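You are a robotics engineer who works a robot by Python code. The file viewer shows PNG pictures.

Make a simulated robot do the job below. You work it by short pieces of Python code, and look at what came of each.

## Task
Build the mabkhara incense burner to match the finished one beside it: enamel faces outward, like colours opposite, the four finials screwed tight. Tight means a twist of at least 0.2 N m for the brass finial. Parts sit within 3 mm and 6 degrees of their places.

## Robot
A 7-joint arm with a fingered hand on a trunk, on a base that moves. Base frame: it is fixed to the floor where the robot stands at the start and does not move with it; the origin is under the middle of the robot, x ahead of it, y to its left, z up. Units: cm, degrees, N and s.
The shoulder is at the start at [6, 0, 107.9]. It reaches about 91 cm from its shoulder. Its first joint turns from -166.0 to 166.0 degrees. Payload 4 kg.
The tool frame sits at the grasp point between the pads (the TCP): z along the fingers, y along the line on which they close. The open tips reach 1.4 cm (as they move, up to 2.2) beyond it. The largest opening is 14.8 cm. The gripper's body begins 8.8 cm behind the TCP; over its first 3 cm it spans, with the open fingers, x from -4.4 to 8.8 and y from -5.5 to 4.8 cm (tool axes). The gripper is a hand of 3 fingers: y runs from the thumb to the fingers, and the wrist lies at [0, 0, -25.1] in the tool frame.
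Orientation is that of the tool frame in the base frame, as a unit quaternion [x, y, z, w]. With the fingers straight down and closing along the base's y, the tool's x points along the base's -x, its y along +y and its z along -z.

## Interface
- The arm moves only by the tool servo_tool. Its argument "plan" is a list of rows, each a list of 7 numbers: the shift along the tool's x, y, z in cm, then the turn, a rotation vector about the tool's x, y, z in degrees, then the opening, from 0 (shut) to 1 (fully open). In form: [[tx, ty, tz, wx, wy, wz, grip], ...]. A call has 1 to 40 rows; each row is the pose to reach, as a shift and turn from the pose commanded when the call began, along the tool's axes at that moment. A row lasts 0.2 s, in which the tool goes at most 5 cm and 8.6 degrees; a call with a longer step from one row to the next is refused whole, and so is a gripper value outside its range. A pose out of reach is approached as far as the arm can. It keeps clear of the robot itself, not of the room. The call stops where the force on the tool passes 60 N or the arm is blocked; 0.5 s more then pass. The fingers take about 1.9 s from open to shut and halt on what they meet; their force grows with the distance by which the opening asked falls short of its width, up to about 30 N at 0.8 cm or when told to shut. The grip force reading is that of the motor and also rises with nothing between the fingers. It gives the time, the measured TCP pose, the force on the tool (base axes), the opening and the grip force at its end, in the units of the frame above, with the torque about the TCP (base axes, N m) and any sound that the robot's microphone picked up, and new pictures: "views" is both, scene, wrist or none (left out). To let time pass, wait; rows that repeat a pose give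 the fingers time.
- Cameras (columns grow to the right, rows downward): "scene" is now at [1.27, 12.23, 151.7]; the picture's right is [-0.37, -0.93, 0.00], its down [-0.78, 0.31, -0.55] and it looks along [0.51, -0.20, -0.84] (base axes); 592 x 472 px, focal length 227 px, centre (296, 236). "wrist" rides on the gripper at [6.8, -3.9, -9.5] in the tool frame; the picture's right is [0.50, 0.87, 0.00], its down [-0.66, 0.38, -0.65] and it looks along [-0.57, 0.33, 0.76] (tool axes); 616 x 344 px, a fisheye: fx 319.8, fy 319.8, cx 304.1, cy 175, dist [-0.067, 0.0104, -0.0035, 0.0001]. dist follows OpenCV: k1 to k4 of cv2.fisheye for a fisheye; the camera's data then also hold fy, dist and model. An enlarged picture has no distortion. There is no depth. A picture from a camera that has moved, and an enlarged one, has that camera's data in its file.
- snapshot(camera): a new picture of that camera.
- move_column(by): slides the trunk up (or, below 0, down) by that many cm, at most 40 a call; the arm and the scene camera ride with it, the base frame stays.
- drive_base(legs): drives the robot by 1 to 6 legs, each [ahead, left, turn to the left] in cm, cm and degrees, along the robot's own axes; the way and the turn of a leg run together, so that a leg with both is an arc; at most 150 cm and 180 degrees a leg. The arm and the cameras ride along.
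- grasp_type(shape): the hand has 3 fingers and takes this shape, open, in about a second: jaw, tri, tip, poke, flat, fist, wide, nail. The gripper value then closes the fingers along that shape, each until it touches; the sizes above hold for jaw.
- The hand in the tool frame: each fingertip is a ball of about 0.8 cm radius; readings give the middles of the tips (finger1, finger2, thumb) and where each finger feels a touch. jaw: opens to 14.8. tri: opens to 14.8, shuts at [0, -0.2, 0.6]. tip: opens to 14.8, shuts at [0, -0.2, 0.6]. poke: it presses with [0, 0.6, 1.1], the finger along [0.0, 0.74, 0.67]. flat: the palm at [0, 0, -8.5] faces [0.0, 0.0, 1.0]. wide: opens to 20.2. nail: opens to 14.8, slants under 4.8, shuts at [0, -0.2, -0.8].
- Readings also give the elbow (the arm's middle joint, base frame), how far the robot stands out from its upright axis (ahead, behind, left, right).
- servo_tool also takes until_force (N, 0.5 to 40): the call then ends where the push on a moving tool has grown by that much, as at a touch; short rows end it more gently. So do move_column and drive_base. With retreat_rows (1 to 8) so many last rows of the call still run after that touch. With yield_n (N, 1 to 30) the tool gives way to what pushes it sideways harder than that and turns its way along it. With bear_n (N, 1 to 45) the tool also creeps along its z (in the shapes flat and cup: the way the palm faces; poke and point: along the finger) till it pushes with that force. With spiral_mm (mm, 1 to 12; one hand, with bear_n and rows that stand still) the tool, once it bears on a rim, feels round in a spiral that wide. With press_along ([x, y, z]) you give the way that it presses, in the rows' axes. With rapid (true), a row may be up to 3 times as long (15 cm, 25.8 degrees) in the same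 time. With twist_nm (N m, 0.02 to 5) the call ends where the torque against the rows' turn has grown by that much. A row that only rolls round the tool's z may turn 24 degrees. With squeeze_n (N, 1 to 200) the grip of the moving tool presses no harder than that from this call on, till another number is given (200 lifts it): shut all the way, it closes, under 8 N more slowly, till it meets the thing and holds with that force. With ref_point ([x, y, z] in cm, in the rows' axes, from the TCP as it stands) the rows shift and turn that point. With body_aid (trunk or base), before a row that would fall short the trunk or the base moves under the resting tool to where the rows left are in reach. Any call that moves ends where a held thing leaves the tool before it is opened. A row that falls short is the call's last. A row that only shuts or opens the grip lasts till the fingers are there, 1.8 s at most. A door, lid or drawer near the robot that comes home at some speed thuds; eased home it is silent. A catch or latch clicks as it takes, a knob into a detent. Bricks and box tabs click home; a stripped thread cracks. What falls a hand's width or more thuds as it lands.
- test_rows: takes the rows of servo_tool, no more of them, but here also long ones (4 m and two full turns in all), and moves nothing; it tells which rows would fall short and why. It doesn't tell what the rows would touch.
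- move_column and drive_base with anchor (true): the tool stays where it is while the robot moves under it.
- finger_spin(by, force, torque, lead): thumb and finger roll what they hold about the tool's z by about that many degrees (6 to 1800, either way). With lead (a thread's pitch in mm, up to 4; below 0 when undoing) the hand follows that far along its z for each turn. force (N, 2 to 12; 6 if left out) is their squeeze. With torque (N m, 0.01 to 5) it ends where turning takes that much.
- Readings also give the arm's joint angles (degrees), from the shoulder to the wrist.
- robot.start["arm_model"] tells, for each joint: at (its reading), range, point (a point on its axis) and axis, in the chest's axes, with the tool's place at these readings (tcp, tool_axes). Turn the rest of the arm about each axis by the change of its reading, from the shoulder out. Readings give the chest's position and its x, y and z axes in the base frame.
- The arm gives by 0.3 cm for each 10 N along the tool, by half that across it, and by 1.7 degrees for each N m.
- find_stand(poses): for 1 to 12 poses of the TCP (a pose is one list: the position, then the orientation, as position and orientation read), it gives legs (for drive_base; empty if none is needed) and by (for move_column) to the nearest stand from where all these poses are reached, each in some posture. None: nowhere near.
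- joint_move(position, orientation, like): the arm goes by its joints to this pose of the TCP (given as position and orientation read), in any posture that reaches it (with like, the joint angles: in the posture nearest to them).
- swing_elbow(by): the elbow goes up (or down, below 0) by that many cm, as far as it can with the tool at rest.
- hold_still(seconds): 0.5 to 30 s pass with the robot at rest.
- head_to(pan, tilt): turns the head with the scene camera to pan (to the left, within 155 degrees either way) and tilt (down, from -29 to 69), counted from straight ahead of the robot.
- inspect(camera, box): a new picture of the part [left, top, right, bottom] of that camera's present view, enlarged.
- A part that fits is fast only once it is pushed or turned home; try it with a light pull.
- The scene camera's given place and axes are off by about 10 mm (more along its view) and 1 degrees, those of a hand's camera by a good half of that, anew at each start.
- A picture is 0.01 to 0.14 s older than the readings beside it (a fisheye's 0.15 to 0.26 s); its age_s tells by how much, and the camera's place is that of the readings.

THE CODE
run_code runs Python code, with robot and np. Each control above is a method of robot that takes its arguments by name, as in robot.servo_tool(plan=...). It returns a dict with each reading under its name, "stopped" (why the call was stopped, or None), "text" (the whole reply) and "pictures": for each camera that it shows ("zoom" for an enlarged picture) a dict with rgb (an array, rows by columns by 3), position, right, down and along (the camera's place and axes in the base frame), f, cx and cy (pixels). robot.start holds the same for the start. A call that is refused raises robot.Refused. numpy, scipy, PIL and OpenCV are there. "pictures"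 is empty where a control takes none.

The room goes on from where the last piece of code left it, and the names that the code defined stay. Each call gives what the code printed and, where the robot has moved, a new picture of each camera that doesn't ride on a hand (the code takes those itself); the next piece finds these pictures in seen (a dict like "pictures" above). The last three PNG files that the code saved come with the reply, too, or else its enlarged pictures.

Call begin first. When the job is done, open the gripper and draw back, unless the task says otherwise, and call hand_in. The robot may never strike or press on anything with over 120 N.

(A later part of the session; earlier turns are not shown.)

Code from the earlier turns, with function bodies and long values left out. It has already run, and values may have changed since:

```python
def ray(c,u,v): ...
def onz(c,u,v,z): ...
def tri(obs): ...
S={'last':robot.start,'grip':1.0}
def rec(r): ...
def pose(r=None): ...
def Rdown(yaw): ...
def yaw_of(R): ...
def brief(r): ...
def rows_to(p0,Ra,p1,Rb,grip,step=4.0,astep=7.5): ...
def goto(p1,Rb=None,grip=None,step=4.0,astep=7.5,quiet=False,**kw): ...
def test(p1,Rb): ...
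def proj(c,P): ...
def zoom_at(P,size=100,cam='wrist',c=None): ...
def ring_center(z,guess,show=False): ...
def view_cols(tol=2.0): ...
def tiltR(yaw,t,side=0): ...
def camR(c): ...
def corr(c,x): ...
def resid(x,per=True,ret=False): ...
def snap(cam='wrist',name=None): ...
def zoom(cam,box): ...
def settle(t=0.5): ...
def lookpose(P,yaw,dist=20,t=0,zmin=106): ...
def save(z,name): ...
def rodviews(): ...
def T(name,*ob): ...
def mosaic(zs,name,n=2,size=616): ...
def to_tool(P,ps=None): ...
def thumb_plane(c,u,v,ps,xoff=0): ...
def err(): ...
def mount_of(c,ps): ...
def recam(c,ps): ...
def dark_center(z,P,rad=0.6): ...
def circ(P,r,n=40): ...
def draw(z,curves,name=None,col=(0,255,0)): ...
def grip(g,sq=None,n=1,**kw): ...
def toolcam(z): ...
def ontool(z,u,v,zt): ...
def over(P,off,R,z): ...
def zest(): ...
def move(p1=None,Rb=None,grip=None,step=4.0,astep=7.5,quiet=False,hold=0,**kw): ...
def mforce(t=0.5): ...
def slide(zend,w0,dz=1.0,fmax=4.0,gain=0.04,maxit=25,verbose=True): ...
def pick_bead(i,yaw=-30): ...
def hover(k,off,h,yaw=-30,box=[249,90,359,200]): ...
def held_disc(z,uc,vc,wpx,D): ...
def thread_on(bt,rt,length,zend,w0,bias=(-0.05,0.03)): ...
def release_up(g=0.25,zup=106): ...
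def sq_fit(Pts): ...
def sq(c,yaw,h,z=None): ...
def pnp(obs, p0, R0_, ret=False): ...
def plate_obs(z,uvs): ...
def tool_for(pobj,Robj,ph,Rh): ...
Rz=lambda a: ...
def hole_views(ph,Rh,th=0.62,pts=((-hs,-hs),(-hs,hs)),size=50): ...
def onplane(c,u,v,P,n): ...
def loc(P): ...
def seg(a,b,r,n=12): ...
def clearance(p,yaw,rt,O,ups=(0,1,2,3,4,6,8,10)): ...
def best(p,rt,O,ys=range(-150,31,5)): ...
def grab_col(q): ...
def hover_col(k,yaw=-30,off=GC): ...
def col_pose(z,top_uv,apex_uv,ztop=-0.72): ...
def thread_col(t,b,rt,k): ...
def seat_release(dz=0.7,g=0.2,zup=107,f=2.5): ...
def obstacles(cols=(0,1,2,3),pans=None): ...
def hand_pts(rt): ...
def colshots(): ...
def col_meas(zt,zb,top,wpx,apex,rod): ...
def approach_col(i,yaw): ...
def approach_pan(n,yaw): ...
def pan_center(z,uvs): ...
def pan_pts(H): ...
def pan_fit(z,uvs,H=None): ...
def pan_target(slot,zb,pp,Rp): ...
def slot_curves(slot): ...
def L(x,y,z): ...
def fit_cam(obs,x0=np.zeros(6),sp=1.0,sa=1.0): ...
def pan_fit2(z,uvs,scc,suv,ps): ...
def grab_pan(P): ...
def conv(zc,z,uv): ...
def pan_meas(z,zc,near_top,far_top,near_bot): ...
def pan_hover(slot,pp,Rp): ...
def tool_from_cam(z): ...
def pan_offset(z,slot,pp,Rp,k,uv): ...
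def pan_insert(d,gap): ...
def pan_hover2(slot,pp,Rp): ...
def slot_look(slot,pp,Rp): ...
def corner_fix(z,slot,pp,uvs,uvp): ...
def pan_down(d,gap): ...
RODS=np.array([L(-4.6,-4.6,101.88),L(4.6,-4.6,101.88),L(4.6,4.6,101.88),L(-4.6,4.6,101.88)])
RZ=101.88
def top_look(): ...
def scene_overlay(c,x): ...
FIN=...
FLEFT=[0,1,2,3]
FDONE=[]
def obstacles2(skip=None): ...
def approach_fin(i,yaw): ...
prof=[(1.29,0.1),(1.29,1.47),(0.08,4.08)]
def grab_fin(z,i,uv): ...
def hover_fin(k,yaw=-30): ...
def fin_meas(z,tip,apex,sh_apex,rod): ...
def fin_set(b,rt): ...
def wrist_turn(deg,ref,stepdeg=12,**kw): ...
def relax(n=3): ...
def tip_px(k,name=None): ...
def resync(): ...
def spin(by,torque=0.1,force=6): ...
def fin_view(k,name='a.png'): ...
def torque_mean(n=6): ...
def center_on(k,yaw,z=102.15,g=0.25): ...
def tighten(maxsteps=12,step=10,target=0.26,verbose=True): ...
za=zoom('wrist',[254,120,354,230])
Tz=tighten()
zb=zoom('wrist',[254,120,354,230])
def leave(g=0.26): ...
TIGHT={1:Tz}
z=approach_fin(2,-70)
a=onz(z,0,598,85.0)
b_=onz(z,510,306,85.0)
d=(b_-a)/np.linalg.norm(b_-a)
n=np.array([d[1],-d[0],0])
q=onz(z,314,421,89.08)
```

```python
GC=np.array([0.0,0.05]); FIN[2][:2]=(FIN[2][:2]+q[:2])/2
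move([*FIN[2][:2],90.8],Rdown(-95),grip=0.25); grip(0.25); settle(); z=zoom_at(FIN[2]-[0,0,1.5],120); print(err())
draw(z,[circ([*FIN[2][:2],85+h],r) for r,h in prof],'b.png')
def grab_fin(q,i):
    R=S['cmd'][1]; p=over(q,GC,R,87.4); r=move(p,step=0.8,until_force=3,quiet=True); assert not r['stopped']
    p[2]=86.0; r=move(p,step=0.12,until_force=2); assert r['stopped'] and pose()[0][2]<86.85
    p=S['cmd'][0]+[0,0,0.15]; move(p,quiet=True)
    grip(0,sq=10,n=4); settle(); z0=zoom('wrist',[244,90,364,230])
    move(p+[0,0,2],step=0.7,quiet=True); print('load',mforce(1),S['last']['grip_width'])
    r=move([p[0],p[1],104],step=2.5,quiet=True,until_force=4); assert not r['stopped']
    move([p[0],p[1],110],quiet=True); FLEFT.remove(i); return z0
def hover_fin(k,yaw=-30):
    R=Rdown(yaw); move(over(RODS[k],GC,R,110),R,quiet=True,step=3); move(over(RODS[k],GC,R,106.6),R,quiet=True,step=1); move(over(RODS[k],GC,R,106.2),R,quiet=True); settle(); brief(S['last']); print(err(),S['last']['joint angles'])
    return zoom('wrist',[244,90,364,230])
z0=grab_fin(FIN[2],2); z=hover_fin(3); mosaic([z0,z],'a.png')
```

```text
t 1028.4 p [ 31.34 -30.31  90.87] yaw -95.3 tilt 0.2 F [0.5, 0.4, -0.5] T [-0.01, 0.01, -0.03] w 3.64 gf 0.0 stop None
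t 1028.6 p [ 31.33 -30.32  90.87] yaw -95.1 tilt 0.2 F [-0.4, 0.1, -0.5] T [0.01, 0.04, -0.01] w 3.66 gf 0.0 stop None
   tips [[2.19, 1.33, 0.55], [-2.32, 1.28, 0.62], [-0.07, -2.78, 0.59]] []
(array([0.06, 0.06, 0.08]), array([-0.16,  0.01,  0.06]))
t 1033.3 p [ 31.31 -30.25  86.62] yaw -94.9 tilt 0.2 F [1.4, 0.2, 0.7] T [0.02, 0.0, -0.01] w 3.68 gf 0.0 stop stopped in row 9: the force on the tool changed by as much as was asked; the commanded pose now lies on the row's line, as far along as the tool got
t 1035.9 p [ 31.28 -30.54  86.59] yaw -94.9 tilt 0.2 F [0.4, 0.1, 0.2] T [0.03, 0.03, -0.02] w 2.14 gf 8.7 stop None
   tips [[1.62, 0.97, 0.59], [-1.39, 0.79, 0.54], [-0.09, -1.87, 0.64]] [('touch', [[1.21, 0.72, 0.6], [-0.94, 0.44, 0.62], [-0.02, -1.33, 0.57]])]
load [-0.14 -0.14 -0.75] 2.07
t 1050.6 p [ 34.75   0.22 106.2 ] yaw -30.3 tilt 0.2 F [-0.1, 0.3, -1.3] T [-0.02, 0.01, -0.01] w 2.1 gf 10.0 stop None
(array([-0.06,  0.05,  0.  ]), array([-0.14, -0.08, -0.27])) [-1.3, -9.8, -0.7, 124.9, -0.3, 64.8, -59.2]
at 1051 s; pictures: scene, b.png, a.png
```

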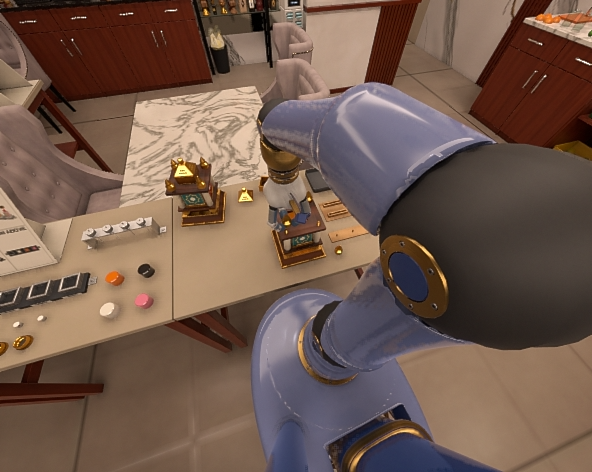

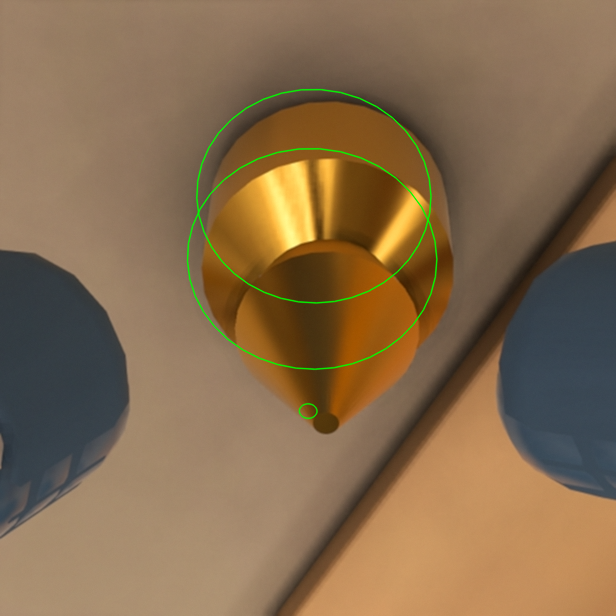

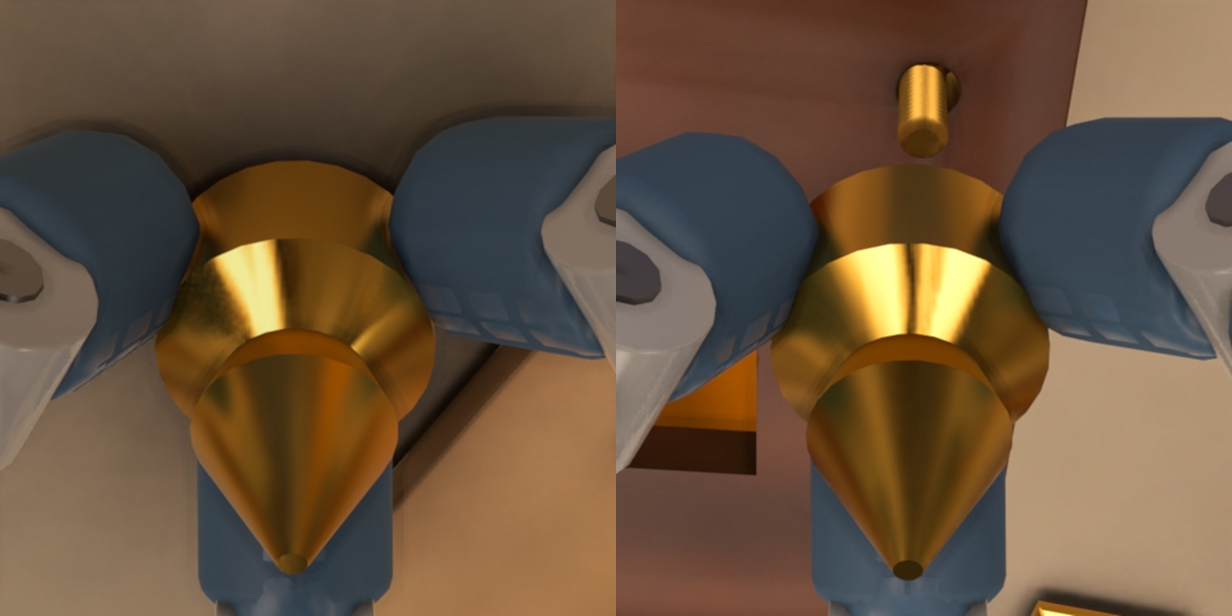

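```python
HF=1.65
t,b,rt=fin_meas(z,(291,570),(293,165),(294,243),(307,141))
b[:2]+=[0.06,-0.03]
def fin_enter(b,rt):
    dep=fin_set(b,rt)
    if dep<0.3:
        r=rec(robot.servo_tool(plan=[[0,0,0,0,0,0,0]]*3,bear_n=3,spiral_mm=3)); brief(r); print({k:v for k,v in r.items() if k not in robot.start and k!='pictures'})
        S['cmd']=(pose()[0],S['cmd'][1]); dep=RZ+HF-pose()[0][2]; print('depth',dep)
    return dep
dep=fin_enter(b,rt); fin_view(3); save(zoom('wrist',[244,90,364,230]),'b.png')
```

```text
tip [ 0.04  0.   -2.43] shoulder [0.08 0.   0.18] bottom [0.01 0.02 1.57] rod [-0.02  0.19  4.32] [ 34.79   0.16 101.88]
shift [0.19 0.13 0.  ]
t 1053.7 p [ 35.07   0.38 103.39] yaw -30.0 tilt 0.3 F [-0.6, -0.7, 0.5] T [0.01, -0.01, -0.02] w 2.02 gf 9.6 stop stopped in row 7: the force on the tool changed by as much as was asked; the commanded pose now lies on the row's line, as far along as the tool got
depth 0.14000000000000057 [-0.4  -0.55  0.76] [-0.02, 0.01, -0.02]
t 1059.0 p [ 35.01   0.35 102.61] yaw -30.0 tilt 0.3 F [-0.3, 0.3, 1.1] T [-0.01, -0.01, 0.03] w 2.02 gf 10.2 stop stopped in row 3: it sank and bears again, or is held from two sides; the commanded pose is now the measured one
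{'mean force': [-0.42, -0.06, 0.47], 'touch': [[1.26, 0.59, 0.48], [-0.92, 0.56, 0.52], [0.0, -1.31, 0.51]], "joints allow a turn about the tool's z of": [230.0, -110.0], 'the tool went since the first touch': [-0.04, -0.1, -0.86], 'stopped in row 3': 'it sank and bears again, or is held from two sides; the commanded pose is now the measured one'}
depth 0.9200000000000017
at 1059 s; pictures: scene, a.png, b.png
```

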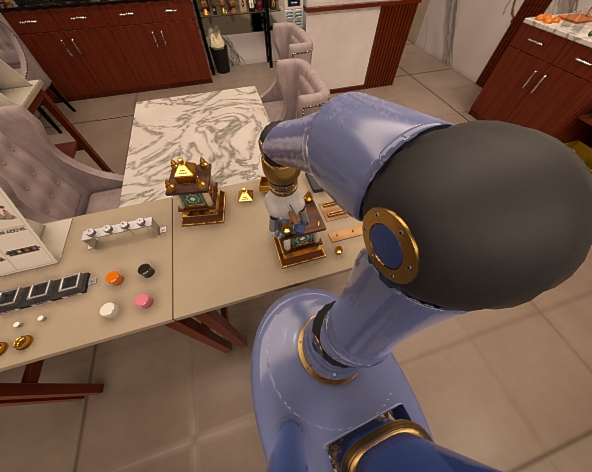

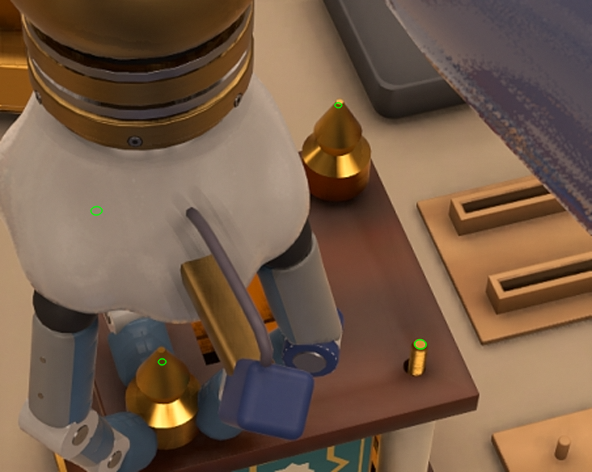

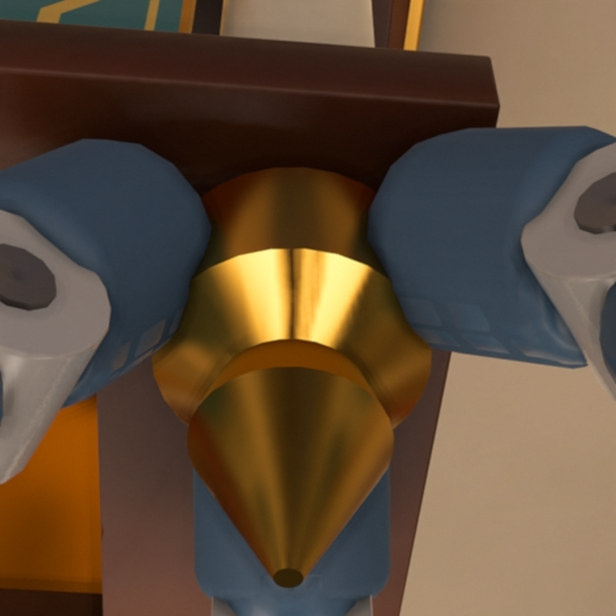

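```python
def run_down(k,yaw=-60):
    r=spin(720)
    if r['stopped']: return r
    z=pose()[0][2]; center_on(k,yaw,z=max(z+0.12,102.5),g=0.22)
    r=spin(1080); return r
r=run_down(3); fin_view(3); snap('wrist','w.png')
```

```text
{'fingers rolled': 720.0, 'strokes': 5}
t 1098.1 p [ 34.88   0.33 102.25] yaw 150.0 tilt 0.6 F [-0.6, -0.2, -1.1] T [0.0, -0.02, 0.02] w 3.01 gf 0.0 stop None
t 1098.6 p [ 34.88   0.33 102.24] yaw 150.0 tilt 0.6 F [-0.1, 0.0, -0.4] T [0.02, 0.01, -0.02] w 3.33 gf 0.1 stop None
   tips [[2.14, 1.13, 0.67], [-2.19, 1.19, 0.6], [0.08, -2.41, 0.54]] []
t 1104.5 p [ 34.81   0.34 102.5 ] yaw -60.3 tilt 0.3 F [-0.5, -0.8, 0.0] T [-0.01, 0.02, 0.0] w 3.33 gf 0.0 stop None
{'fingers rolled': 694.0, 'strokes': 7}
t 1160.4 p [ 34.73   0.34 102.08] yaw 145.9 tilt 0.6 F [-0.5, -0.6, -0.2] T [0.01, 0.01, 0.01] w 3.28 gf 0.0 stop the twist at the wrist rose to the torque asked for
at 1160 s; pictures: scene, a.png, w.png
```

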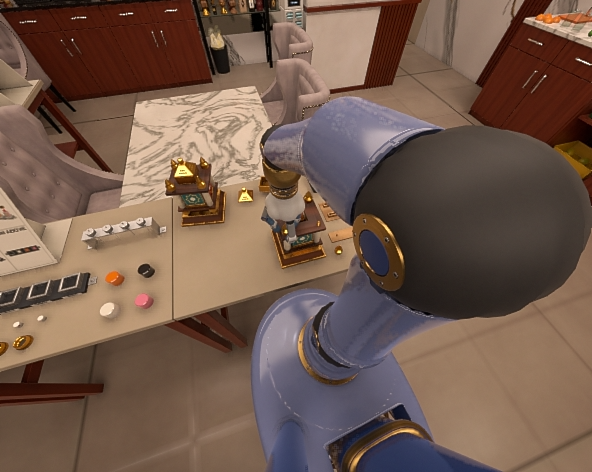

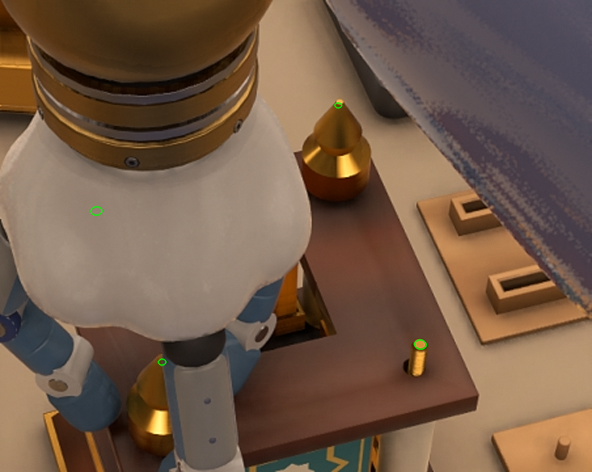

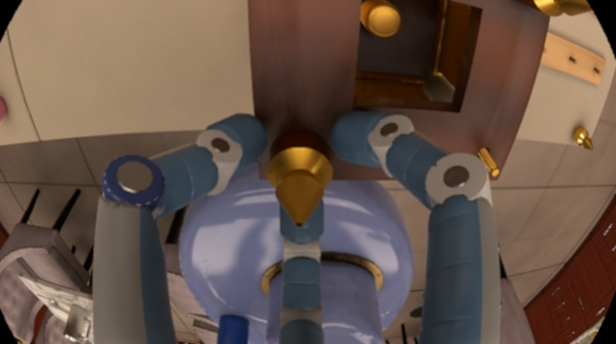

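```python
def final_tight(k,yaw=-50):
    y0=yaw_of(S['cmd'][1]); y0=y0-360 if y0>60 else y0
    grip(0.25); move(S['cmd'][0]+[0,0,0.2],quiet=True)
    if abs(y0-yaw)>150: move([*RODS[k][:2],102.5],Rdown((y0+yaw)/2),quiet=True,until_force=5)
    center_on(k,yaw,z=102.3); grip(0,sq=25,n=3); relax(); print(torque_mean(3))
    return tighten(maxsteps=14,target=0.27)
TIGHT[3]=final_tight(3)
```

```text
t 1161.0 p [ 34.73   0.34 102.08] yaw 145.9 tilt 0.6 F [0.6, 0.2, -0.4] T [-0.02, 0.01, 0.01] w 3.84 gf 0.0 stop None
   tips [[2.29, 1.34, 0.47], [-2.37, 1.3, 0.52], [0.03, -2.58, 0.64]] []
t 1164.6 p [ 34.89   0.25 102.59] yaw -132.1 tilt 0.2 F [-0.1, -1.0, -0.8] T [-0.01, 0.01, 0.0] w 3.84 gf 0.1 stop None
   tips [[2.22, 1.4, 0.57], [-2.37, 1.3, 0.52], [0.03, -2.58, 0.64]] []
t 1168.6 p [ 34.98   0.14 102.33] yaw -50.1 tilt 0.1 F [0.6, 1.1, 0.3] T [-0.02, 0.02, 0.03] w 3.84 gf 0.1 stop None
t 1170.5 p [ 34.96   0.1  102.28] yaw -50.1 tilt 0.1 F [-0.7, -1.9, 0.5] T [0.0, 0.06, 0.05] w 2.19 gf 17.8 stop None
   tips [[1.66, 1.02, 0.55], [-1.53, 0.74, 0.54], [0.01, -1.66, 0.48]] [('touch', [[1.34, 0.72, 0.48], [-0.89, 0.62, 0.51], [0.08, -1.16, 0.45]])]
relaxed [-1.08 -0.92  0.32]
(array([0.03, 0.04, 0.01]), array([-0.14,  1.47, -0.03]))
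0 yaw -59.6 z 102.12 T [-0.008, -0.008, 0.068] F [-1.99  0.25  0.05] 25.1 -29.8 None
1 yaw -69.8 z 102.16 T [-0.018, -0.022, 0.13] F [-1.89  0.69 -0.84] 25.0 -19.5 None
2 yaw -79.6 z 102.14 T [0.012, -0.005, 0.132] F [-0.28  3.42 -0.14] 24.7 -9.8 None
3 yaw -89.6 z 102.13 T [-0.032, 0.005, 0.162] F [-0.04 -0.09  0.18] 24.6 0.3 None
4 yaw -99.4 z 102.14 T [0.01, 0.005, 0.182] F [-0.12  0.86 -0.08] 25.5 10.1 None
5 yaw -109.4 z 102.16 T [0.018, 0.012, 0.202] F [-1.03  3.21 -0.53] 25.4 19.3 None
6 yaw -119.3 z 102.25 T [0.0, 0.008, 0.228] F [-1.03 -0.36 -3.83] 25.0 29.7 None
7 yaw -129.3 z 102.23 T [0.008, 0.002, 0.268] F [-0.62  0.54 -0.76] 24.8 39.8 None
8 yaw -139.4 z 102.2 T [0.005, 0.01, 0.275] F [ 0.81  2.29 -0.12] 24.8 49.0 None
at 1207 s; pictures: scene
```

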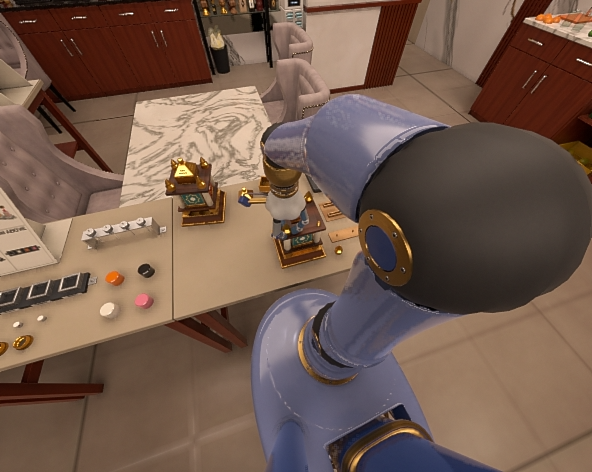

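```python
leave(); FDONE.append(3)
z=approach_fin(3,-40); draw(z,[circ([*FIN[3][:2],85+h],r) for r,h in prof],'b.png'); fin_view(3)
```

```text
t 1209.3 p [ 34.7    0.35 102.09] yaw -139.8 tilt 0.3 F [0.0, 0.3, 0.2] T [-0.01, 0.03, -0.01] w 3.81 gf 0.1 stop None
   tips [[2.25, 1.39, 0.55], [-2.31, 1.31, 0.62], [0.05, -2.66, 0.65]] []
t 1216.6 p [ 25.01 -37.95 110.08] yaw -40.0 tilt 0.5 F [-0.3, 0.2, -0.3] T [-0.02, 0.0, 0.02] w 4.22 gf 0.1 stop None
   tips [[2.47, 1.53, 0.64], [-2.6, 1.42, 0.66], [-0.1, -2.87, 0.58]] []
(array([ 0.16, -0.15, -0.07]), array([ 0.01,  0.36, -0.13])) [35.3, 29.2, -34.4, 111.4, 22.1, 46.2, -131.9]
at 1224 s; pictures: scene, b.png, a.png
```

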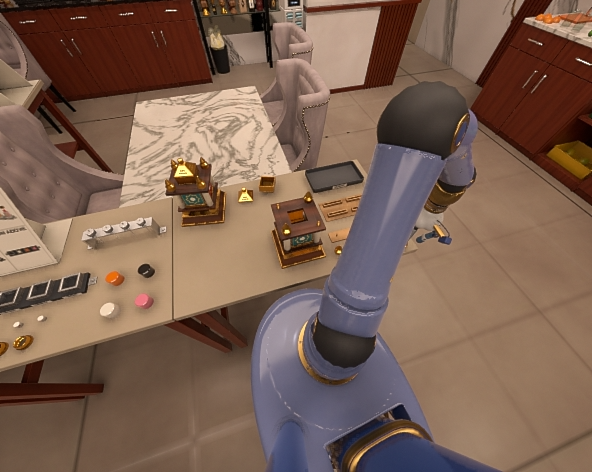

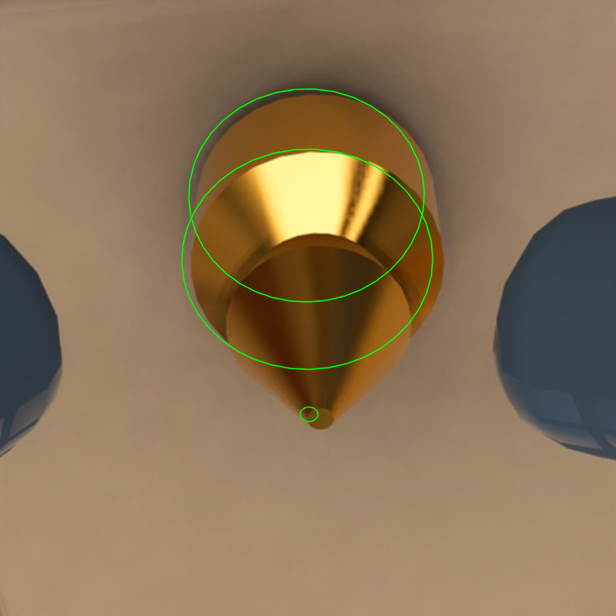

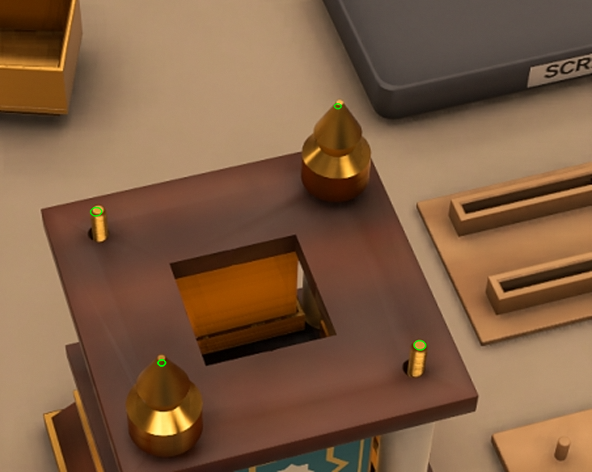

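```python
a=onz(z,320,418,89.08); b_=onz(recam(z,S['cmd']),320,418,89.08); q=(a+b_+FIN[3])/3; print(a,b_,q)
z0=grab_fin(q,3); z=hover_fin(2); mosaic([z0,z],'a.png')
```

```text
[ 25.   -37.69  89.08] [ 25.01 -37.43  89.08] [ 24.98 -37.63  89.08]
t 1228.3 p [ 25.18 -37.64  86.47] yaw -40.1 tilt 0.3 F [0.7, 0.2, 1.0] T [0.0, -0.04, 0.0] w 4.23 gf 0.0 stop stopped in row 9: the force on the tool changed by as much as was asked; the commanded pose now lies on the row's line, as far along as the tool got
t 1231.0 p [ 25.05 -37.64  86.62] yaw -40.1 tilt 0.4 F [0.5, 1.0, 0.3] T [0.01, 0.01, 0.01] w 2.21 gf 8.4 stop None
   tips [[1.47, 0.87, 0.62], [-1.57, 0.88, 0.55], [0.0, -1.82, 0.59]] [('touch', [[1.02, 0.63, 0.6], [-1.18, 0.6, 0.61], [0.03, -1.38, 0.51]])]
load [ 0.08  0.02 -0.47] 2.26
t 1246.3 p [ 43.98  -0.7  106.21] yaw -30.0 tilt 0.2 F [0.4, -0.2, -0.9] T [0.02, -0.02, 0.0] w 2.28 gf 10.2 stop None
(array([ 0.  , -0.07,  0.01]), array([ 0.06,  0.22, -0.02])) [-5.8, 5.9, -7.2, 108.0, 0.9, 66.4, -61.8]
at 1246 s; pictures: scene, a.png
```

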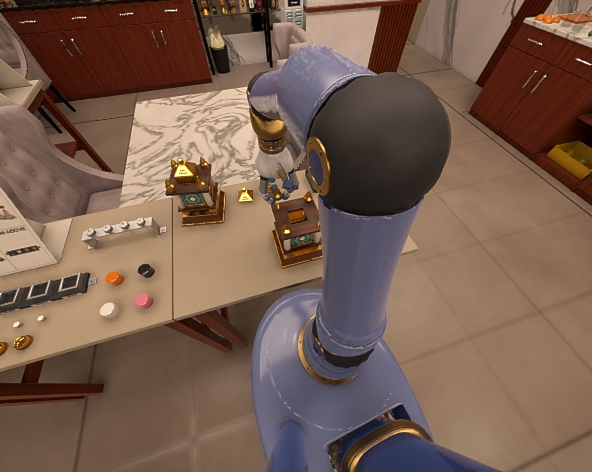

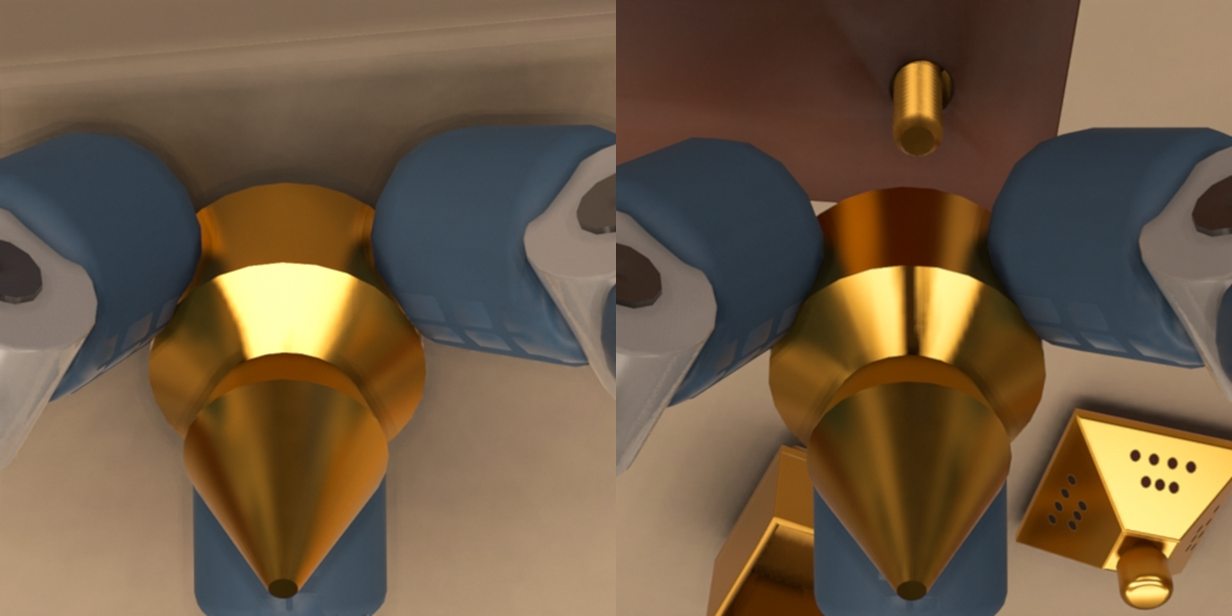

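```python
HF=1.6
t,b,rt=fin_meas(z,(295,590),(290,186),(291,266),(302,140)); b[:2]+=[0.06,-0.03]
dep=fin_enter(b,rt); print(dep); fin_view(2)
```

```text
tip [-0.11  0.12 -2.48] shoulder [-0.12  0.08  0.13] bottom [-0.19  0.1   1.52] rod [-0.04  0.13  4.33] [ 44.17  -0.72 101.88]
shift [-0.01  0.07  0.  ]
t 1250.1 p [ 44.06  -0.52 103.22] yaw -30.0 tilt 0.2 F [0.6, 1.0, -1.5] T [0.01, -0.01, 0.05] w 2.19 gf 10.4 stop stopped in row 10: the force on the tool changed by as much as was asked; the commanded pose now lies on the row's line, as far along as the tool got
depth 0.2599999999999909 [-1.2   0.63 -1.14] [0.0, -0.01, 0.0]
t 1269.0 p [ 43.95  -0.57 102.5 ] yaw -30.0 tilt 0.0 F [2.2, -0.5, 5.9] T [0.01, -0.02, -0.01] w 2.15 gf 10.2 stop None
{'mean force': [-0.65, 0.56, 1.21], 'touch': [[0.94, 0.6, 0.46], [-1.33, 0.66, 0.47], [0.01, -1.19, 0.55]], "joints allow a turn about the tool's z of": [240.0, -110.0], 'the tool went since the first touch': [-0.12, -0.03, -0.08]}
depth 0.9799999999999898
0.9799999999999898
at 1269 s; pictures: scene, a.png
```

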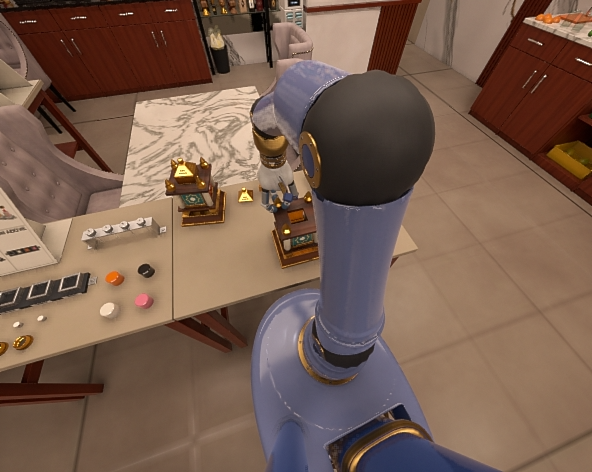

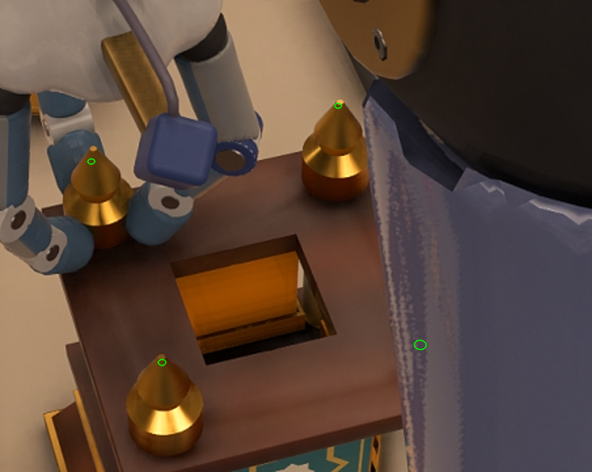

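```python
move(S['cmd'][0]+[0,0,0.08],quiet=True); relax()
r=run_down(2); fin_view(2)
```

```text
relaxed [ 1.19 -0.02  3.13]
{'fingers rolled': 720.0, 'strokes': 5}
t 1312.4 p [ 44.03  -0.44 102.13] yaw 150.1 tilt 0.4 F [0.0, -0.5, 0.3] T [-0.01, -0.02, 0.03] w 3.11 gf 0.0 stop None
t 1312.8 p [ 44.03  -0.44 102.13] yaw 150.1 tilt 0.4 F [0.3, 0.2, 0.0] T [-0.04, 0.03, -0.01] w 3.13 gf 0.1 stop None
   tips [[2.0, 1.25, 0.55], [-2.06, 1.18, 0.61], [0.01, -2.4, 0.55]] []
t 1318.9 p [ 43.92  -0.52 102.48] yaw -60.0 tilt 0.2 F [-0.2, -0.2, -0.4] T [-0.01, -0.02, 0.03] w 3.14 gf 0.1 stop None
{'fingers rolled': 881.0, 'strokes': 7}
t 1376.4 p [ 44.03  -0.47 102.15] yaw -168.6 tilt 0.7 F [0.0, 0.9, -0.3] T [-0.03, 0.0, 0.0] w 3.14 gf 0.1 stop the twist at the wrist rose to the torque asked for
at 1376 s; pictures: scene, a.png
```

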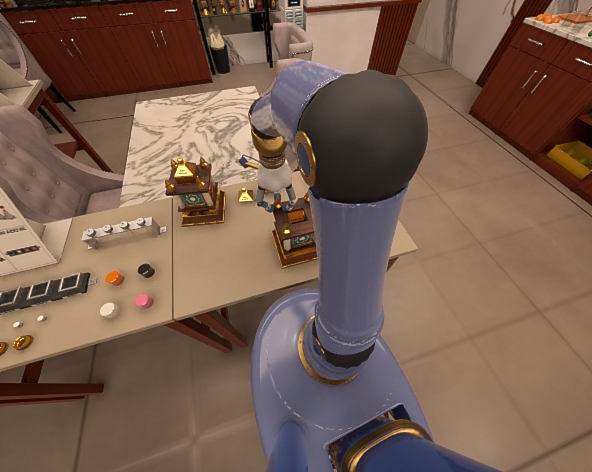

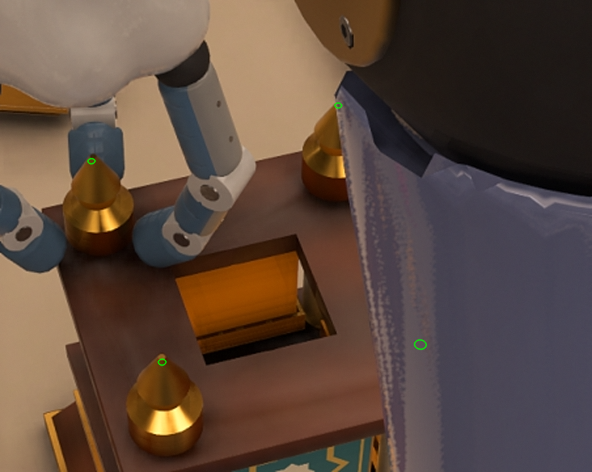

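```python
TIGHT[2]=final_tight(2); leave(); FDONE.append(2)
print([(y,round(float(clearance([*FIN[0][:2],86.6],y,2.7,obstacles2(0),ups=range(0,20))),2)) for y in range(-50,15,5)])
```

```text
t 1377.0 p [ 44.03  -0.47 102.15] yaw -168.6 tilt 0.7 F [0.1, 0.2, 0.5] T [0.02, -0.04, -0.02] w 3.85 gf 0.1 stop None
   tips [[2.25, 1.28, 0.64], [-2.28, 1.32, 0.5], [-0.03, -2.65, 0.45]] []
t 1377.9 p [ 44.03  -0.58 102.47] yaw -168.6 tilt 0.6 F [-0.1, 0.1, -0.4] T [0.02, 0.0, 0.01] w 3.86 gf 0.0 stop None
   tips [[2.25, 1.28, 0.64], [-2.28, 1.32, 0.5], [-0.03, -2.65, 0.45]] []
t 1382.9 p [ 44.09  -0.64 102.4 ] yaw -50.0 tilt 0.3 F [-0.3, -0.3, 1.4] T [0.01, 0.04, -0.01] w 3.86 gf 0.1 stop None
t 1384.6 p [ 44.07  -0.65 102.28] yaw -49.9 tilt 0.2 F [-0.4, -0.2, 1.0] T [0.01, -0.04, 0.03] w 2.28 gf 22.4 stop None
   tips [[1.71, 0.89, 0.61], [-1.43, 0.77, 0.56], [0.01, -1.74, 0.49]] [('touch', [[1.19, 0.72, 0.66], [-1.13, 0.71, 0.49], [0.07, -1.23, 0.46]])]
relaxed [-0.52 -0.08 -0.08]
(array([ 0.04, -0.01,  0.06]), array([-0.82, -0.53, -0.11]))
0 yaw -59.5 z 102.23 T [0.02, -0.032, 0.118] F [ 0.53 -0.94  0.07] 25.3 -31.6 None
1 yaw -69.7 z 102.17 T [-0.025, 0.008, 0.158] F [ 2.58 -1.22 -0.17] 25.3 -21.0 None
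2 yaw -79.4 z 102.18 T [0.018, -0.005, 0.2] F [ 3.12  0.09 -0.1 ] 25.6 -11.4 None
3 yaw -89.5 z 102.21 T [0.012, -0.008, 0.217] F [-0.51 -0.12 -3.16] 25.2 -1.5 None
4 yaw -99.2 z 102.18 T [-0.008, -0.02, 0.265] F [ 0.1   2.56 -0.01] 25.4 7.9 None
5 yaw -109.5 z 102.25 T [0.008, 0.028, 0.293] F [-2.66  1.9   0.06] 24.5 18.1 None
t 1411.1 p [ 44.31  -0.7  102.12] yaw -110.0 tilt 0.1 F [0.7, 0.1, 0.0] T [0.02, 0.03, -0.01] w 3.77 gf 0.0 stop None
   tips [[2.33, 1.29, 0.6], [-2.4, 1.38, 0.62], [-0.03, -2.69, 0.6]] []
[(-50, 0.88), (-45, 0.86), (-40, 0.88), (-35, 0.95), (-30, 1.06), (-25, 0.97), (-20, 0.89), (-15, 0.86), (-10, 0.88), (-5, 0.95), (0, 1.06), (5, 0.85), (10, 0.48)]
at 1415 s; pictures: scene
```

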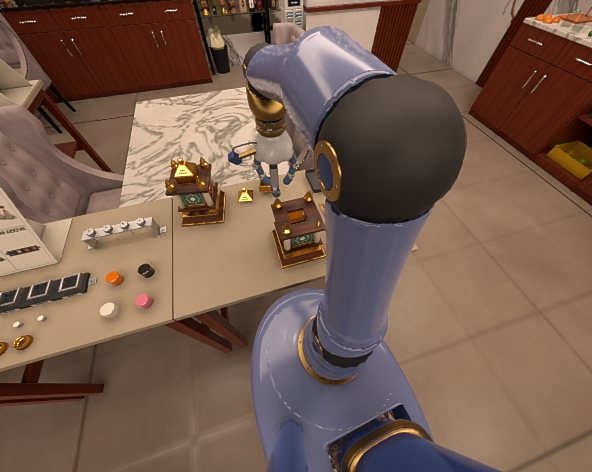

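```python
P=FIN[0]; R=Rdown(-12)
move([P[0],P[1]-1.5,110],R,grip=0.25,quiet=True); grip(0.25); move([P[0],P[1]-1.5,104],quiet=True); r=move([P[0],P[1]-1.5,92],step=2,until_force=3); assert not r['stopped']
r=move([P[0],P[1],91.2],step=0.5,until_force=3); settle(); print(err())
z=zoom_at(P-[0,0,1.5],120); draw(z,[circ([*FIN[0][:2],85+h],r) for r,h in prof],'b.png'); snap('wrist','w.png'); save(zoom_at([P[0],P[1]+4,98],80,cam='scene'),'a.png')
```

```text
t 1418.3 p [ 30.86 -17.69 110.22] yaw -11.9 tilt 0.1 F [0.0, 0.5, -0.1] T [-0.02, 0.01, 0.01] w 3.75 gf 0.1 stop None
   tips [[2.33, 1.29, 0.6], [-2.35, 1.39, 0.58], [-0.03, -2.69, 0.6]] []
t 1424.5 p [ 31.13 -18.08  92.19] yaw -12.1 tilt 0.2 F [-0.6, 0.7, 0.0] T [-0.01, 0.0, -0.02] w 3.75 gf 0.1 stop None
t 1425.7 p [ 30.98 -16.48  91.41] yaw -11.9 tilt 0.0 F [0.3, 1.1, 0.5] T [-0.02, 0.01, 0.01] w 3.75 gf 0.0 stop None
(array([-0.06, -0.09,  0.21]), array([ 0.11, -0.01,  0.07]))
at 1426 s; pictures: scene, b.png, w.png, a.png
```

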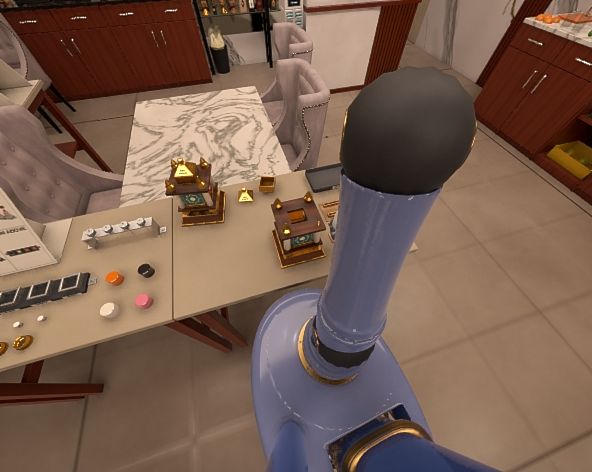

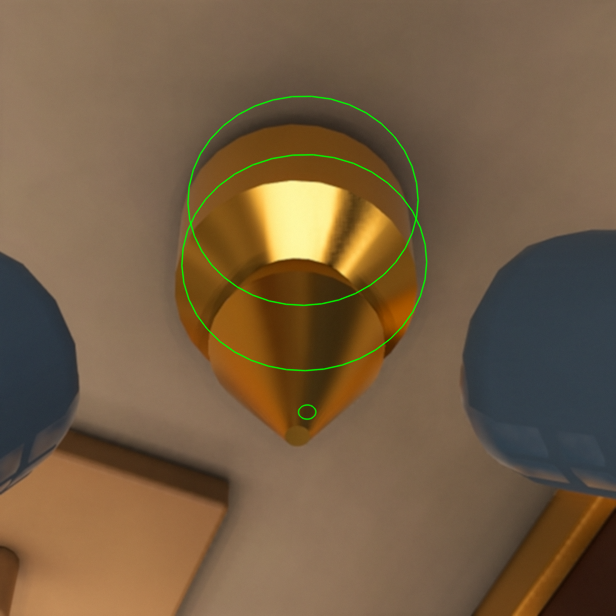

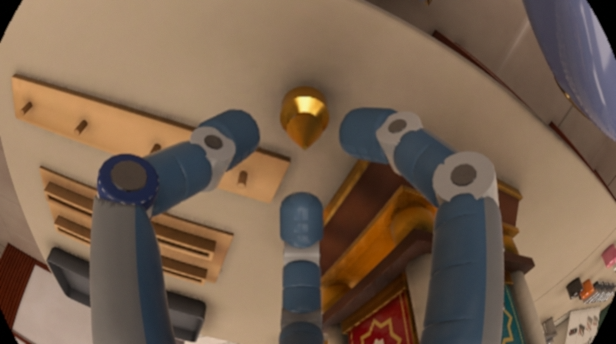

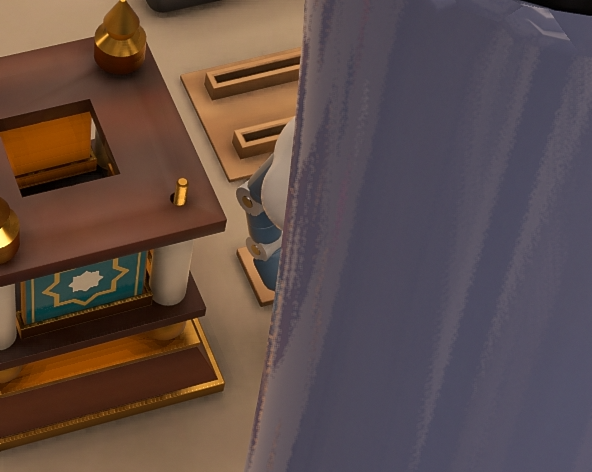

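```python
a=onz(z,297,435,89.08); b_=onz(recam(z,S['cmd']),297,435,89.08); q=(a+b_+FIN[0])/3; print(a,b_,q)
R=S['cmd'][1]; p=over(q,GC,R,87.4); r=move(p,step=0.8,until_force=3,quiet=True); assert not r['stopped']
p[2]=86.0; r=move(p,step=0.12,until_force=2); assert r['stopped'] and pose()[0][2]<86.85
p=S['cmd'][0]+[0,0,0.15]; move(p,quiet=True)
grip(0,sq=10,n=4); settle(); z0=zoom('wrist',[244,90,364,230])
move(p+[0,0,2],step=0.7,quiet=True); print('load',mforce(1),S['last']['grip_width'])
move(p+[0,-2,3],step=1,quiet=True)
r=move([p[0],p[1]-2,104],step=2.5,quiet=True,until_force=4); assert not r['stopped']
move([p[0],p[1]-2,110],quiet=True); FLEFT.remove(0)
z=hover_fin(0); mosaic([z0,z],'a.png')
```

```text
[ 31.31 -16.39  89.08] [ 31.21 -16.12  89.08] [ 31.18 -16.3   89.08]
t 1430.9 p [ 31.32 -16.36  86.48] yaw -11.9 tilt 0.0 F [-0.5, -0.7, 1.3] T [-0.05, 0.04, -0.02] w 3.75 gf 0.1 stop stopped in row 11: the force on the tool changed by as much as was asked; the commanded pose now lies on the row's line, as far along as the tool got
t 1433.0 p [ 31.25 -16.34  86.53] yaw -11.9 tilt 0.2 F [0.8, 0.5, 0.6] T [-0.04, 0.01, -0.02] w 2.16 gf 10.3 stop None
   tips [[1.62, 0.94, 0.53], [-1.58, 0.86, 0.49], [0.01, -1.64, 0.63]] [('touch', [[1.17, 0.83, 0.53], [-1.1, 0.64, 0.54], [-0.07, -1.06, 0.6]])]
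load [ 0.11 -0.14 -0.85] 2.11
t 1447.0 p [ 34.18  -9.12 106.3 ] yaw -30.0 tilt 0.1 F [-0.2, 0.3, -0.8] T [-0.03, -0.01, -0.02] w 2.1 gf 9.7 stop None
(array([ 0.17, -0.12,  0.1 ]), array([-0.11,  0.03, -0.02])) [6.7, -8.5, -10.0, 123.5, -1.7, 64.9, -75.8]
at 1447 s; pictures: scene, a.png
```

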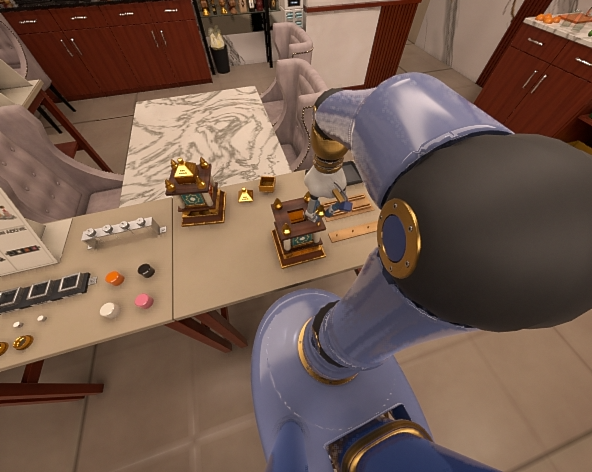

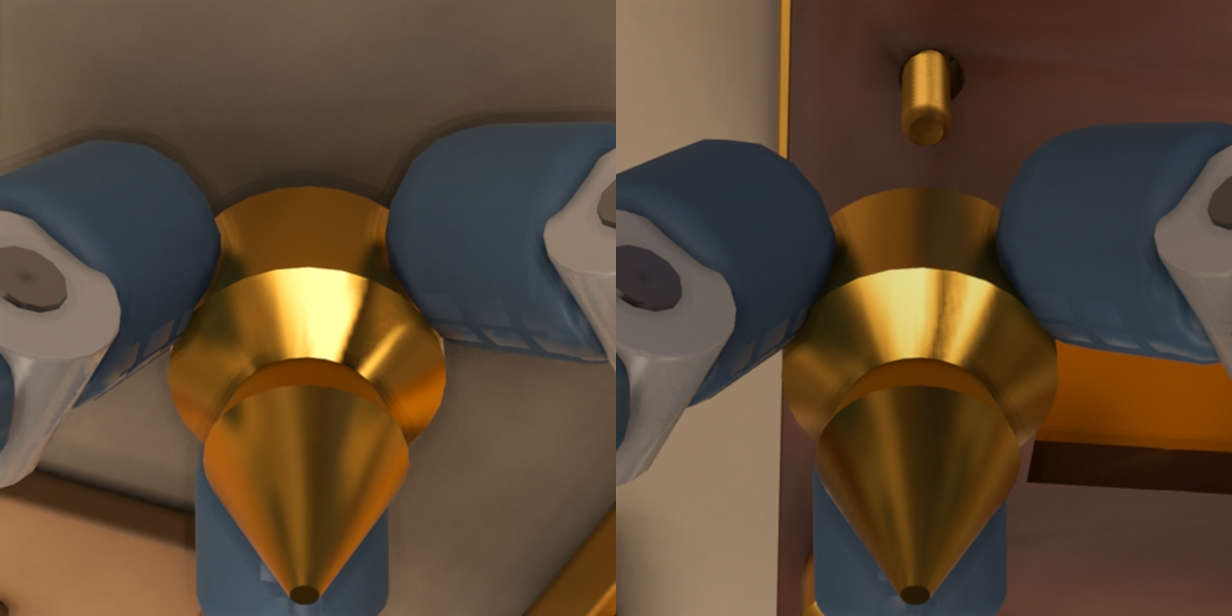

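```python
HF=1.55
t,b,rt=fin_meas(z,(299,595),(305,187),(304,268),(310,130)); b[:2]+=[0.06,-0.03]
dep=fin_set(b,rt)
for _ in range(3):
    F=np.array(S['last']['mean force'])
    if dep>0.75 or (dep<0.18 and F[2]>-0.3): break
    p=S['cmd'][0]+[*np.clip(F[:2]*0.03,-0.06,0.06),0]; p[2]=RZ+HF-1.2; move(p,step=0.1,until_force=3); dep=RZ+HF-pose()[0][2]; print(dep,mforce())
if dep<0.5:
    r=rec(robot.servo_tool(plan=[[0,0,0,0,0,0,0]]*3,bear_n=3,spiral_mm=3)); brief(r); print(r.get('the tool went since the first touch'))
    S['cmd']=(pose()[0],S['cmd'][1]); dep=RZ+HF-pose()[0][2]
print('depth',dep,mforce()); fin_view(0)
```

```text
tip [-0.1   0.15 -2.53] shoulder [-0.05  0.18  0.08] bottom [-0.1   0.21  1.47] rod [0.1  0.16 4.37] [ 34.08  -8.98 101.88]
shift [-0.05  0.01  0.  ]
t 1452.4 p [ 34.03  -9.08 102.47] yaw -30.0 tilt 0.1 F [0.0, 0.8, 0.7] T [0.0, 0.01, -0.03] w 1.99 gf 10.4 stop stopped in row 18: the force on the tool changed by as much as was asked; the commanded pose now lies on the row's line, as far along as the tool got
depth 0.9599999999999937 [ 0.05 -0.36  1.69] [0.0, 0.0, 0.06]
depth 0.9599999999999937 [-0.53  0.25  0.76]
at 1453 s; pictures: scene, a.png
```

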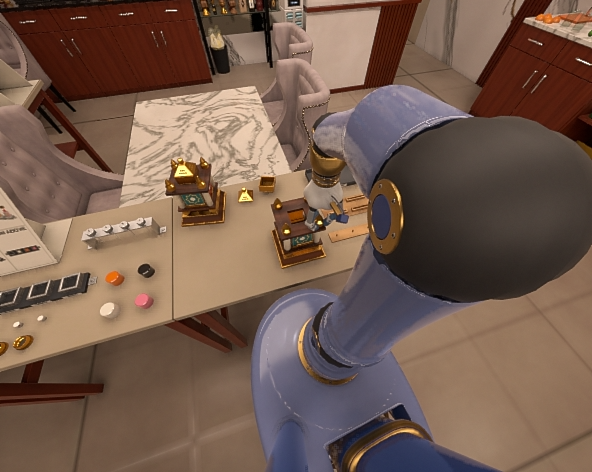

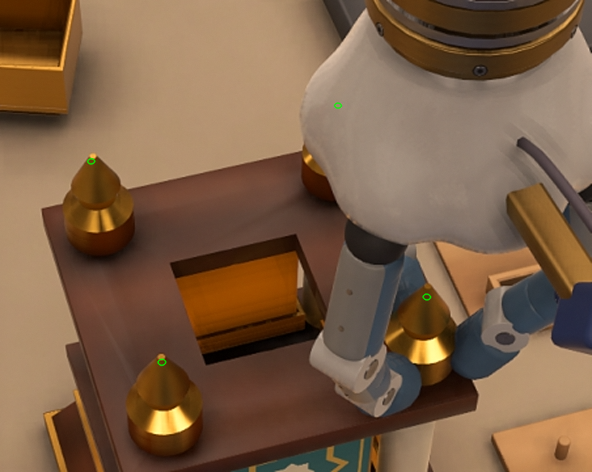

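```python
r=run_down(0)
if r['stopped'] and 'torque asked' in r['stopped']:
    TIGHT[0]=final_tight(0); leave(); FDONE.append(0)
print(TIGHT); fin_view(0)
```

```text
{'fingers rolled': 720.0, 'strokes': 5}
t 1492.6 p [ 34.01  -8.69 102.25] yaw 149.4 tilt 0.3 F [-0.1, -0.2, 0.4] T [-0.01, -0.01, -0.02] w 2.84 gf 0.0 stop None
t 1493.2 p [ 34.01  -8.69 102.25] yaw 149.4 tilt 0.3 F [0.7, -0.2, -0.4] T [0.02, -0.01, -0.03] w 3.22 gf 0.1 stop None
   tips [[2.12, 1.2, 0.63], [-2.13, 1.2, 0.61], [0.02, -2.46, 0.61]] []
t 1499.3 p [ 34.04  -9.02 102.65] yaw -59.8 tilt 0.2 F [-0.3, 1.2, 0.6] T [0.0, 0.0, 0.03] w 3.22 gf 0.1 stop None
{'fingers rolled': 774.0, 'strokes': 7}
t 1555.7 p [ 34.02  -8.95 102.12] yaw -121.6 tilt 1.0 F [0.3, 0.5, -0.5] T [0.0, 0.01, -0.02] w 3.03 gf 0.1 stop the twist at the wrist rose to the torque asked for
t 1556.3 p [ 34.03  -8.95 102.12] yaw -121.6 tilt 1.0 F [-0.6, 0.0, 0.1] T [0.04, 0.06, 0.01] w 3.77 gf 0.1 stop None
   tips [[2.31, 1.36, 0.61], [-2.2, 1.38, 0.55], [0.02, -2.75, 0.58]] []
t 1557.1 p [ 34.01  -8.82 102.33] yaw -121.6 tilt 1.0 F [-0.8, -0.5, -0.3] T [-0.04, -0.02, 0.01] w 3.78 gf 0.0 stop None
   tips [[2.31, 1.36, 0.61], [-2.34, 1.29, 0.57], [0.02, -2.75, 0.58]] []
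t 1560.8 p [ 33.93  -8.92 102.25] yaw -50.1 tilt 0.3 F [0.6, 0.2, 0.0] T [-0.02, 0.03, 0.02] w 3.78 gf 0.0 stop None
t 1563.0 p [ 33.91  -8.92 102.19] yaw -50.1 tilt 0.4 F [0.0, -0.6, -1.1] T [0.01, -0.01, -0.02] w 2.12 gf 24.8 stop None
   tips [[1.61, 0.85, 0.51], [-1.58, 0.91, 0.54], [-0.07, -1.58, 0.45]] [('touch', [[1.16, 0.73, 0.51], [-1.08, 0.67, 0.44], [0.04, -1.08, 0.49]])]
relaxed [-0.49 -0.13  0.24]
(array([ 0.  ,  0.  , -0.01]), array([-0.74,  0.14,  0.  ]))
0 yaw -59.7 z 102.22 T [0.028, 0.015, 0.148] F [-2.41 -1.46 -2.8 ] 24.9 -46.3 None
1 yaw -69.5 z 102.21 T [0.002, -0.02, 0.175] F [-1.09 -0.3  -0.54] 24.9 -36.6 None
2 yaw -79.5 z 102.24 T [0.012, -0.018, 0.2] F [-1.6   0.01 -3.41] 25.4 -26.8 None
3 yaw -89.6 z 102.34 T [0.01, -0.025, 0.24] F [-0.82  0.05  0.1 ] 24.8 -16.9 None
4 yaw -99.4 z 102.31 T [0.032, -0.025, 0.272] F [0.52 2.65 0.18] 25.1 -7.4 None
t 1584.1 p [ 33.95  -8.91 102.06] yaw -99.8 tilt 0.2 F [0.7, 1.0, -0.7] T [0.01, -0.01, -0.01] w 3.96 gf 0.1 stop None
   tips [[2.32, 1.44, 0.61], [-2.28, 1.23, 0.55], [-0.03, -2.71, 0.52]] []
{1: np.float64(0.28750000000000003), 3: np.float64(0.275), 2: np.float64(0.29250000000000004), 0: np.float64(0.2725)}
at 1588 s; pictures: scene, a.png
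```

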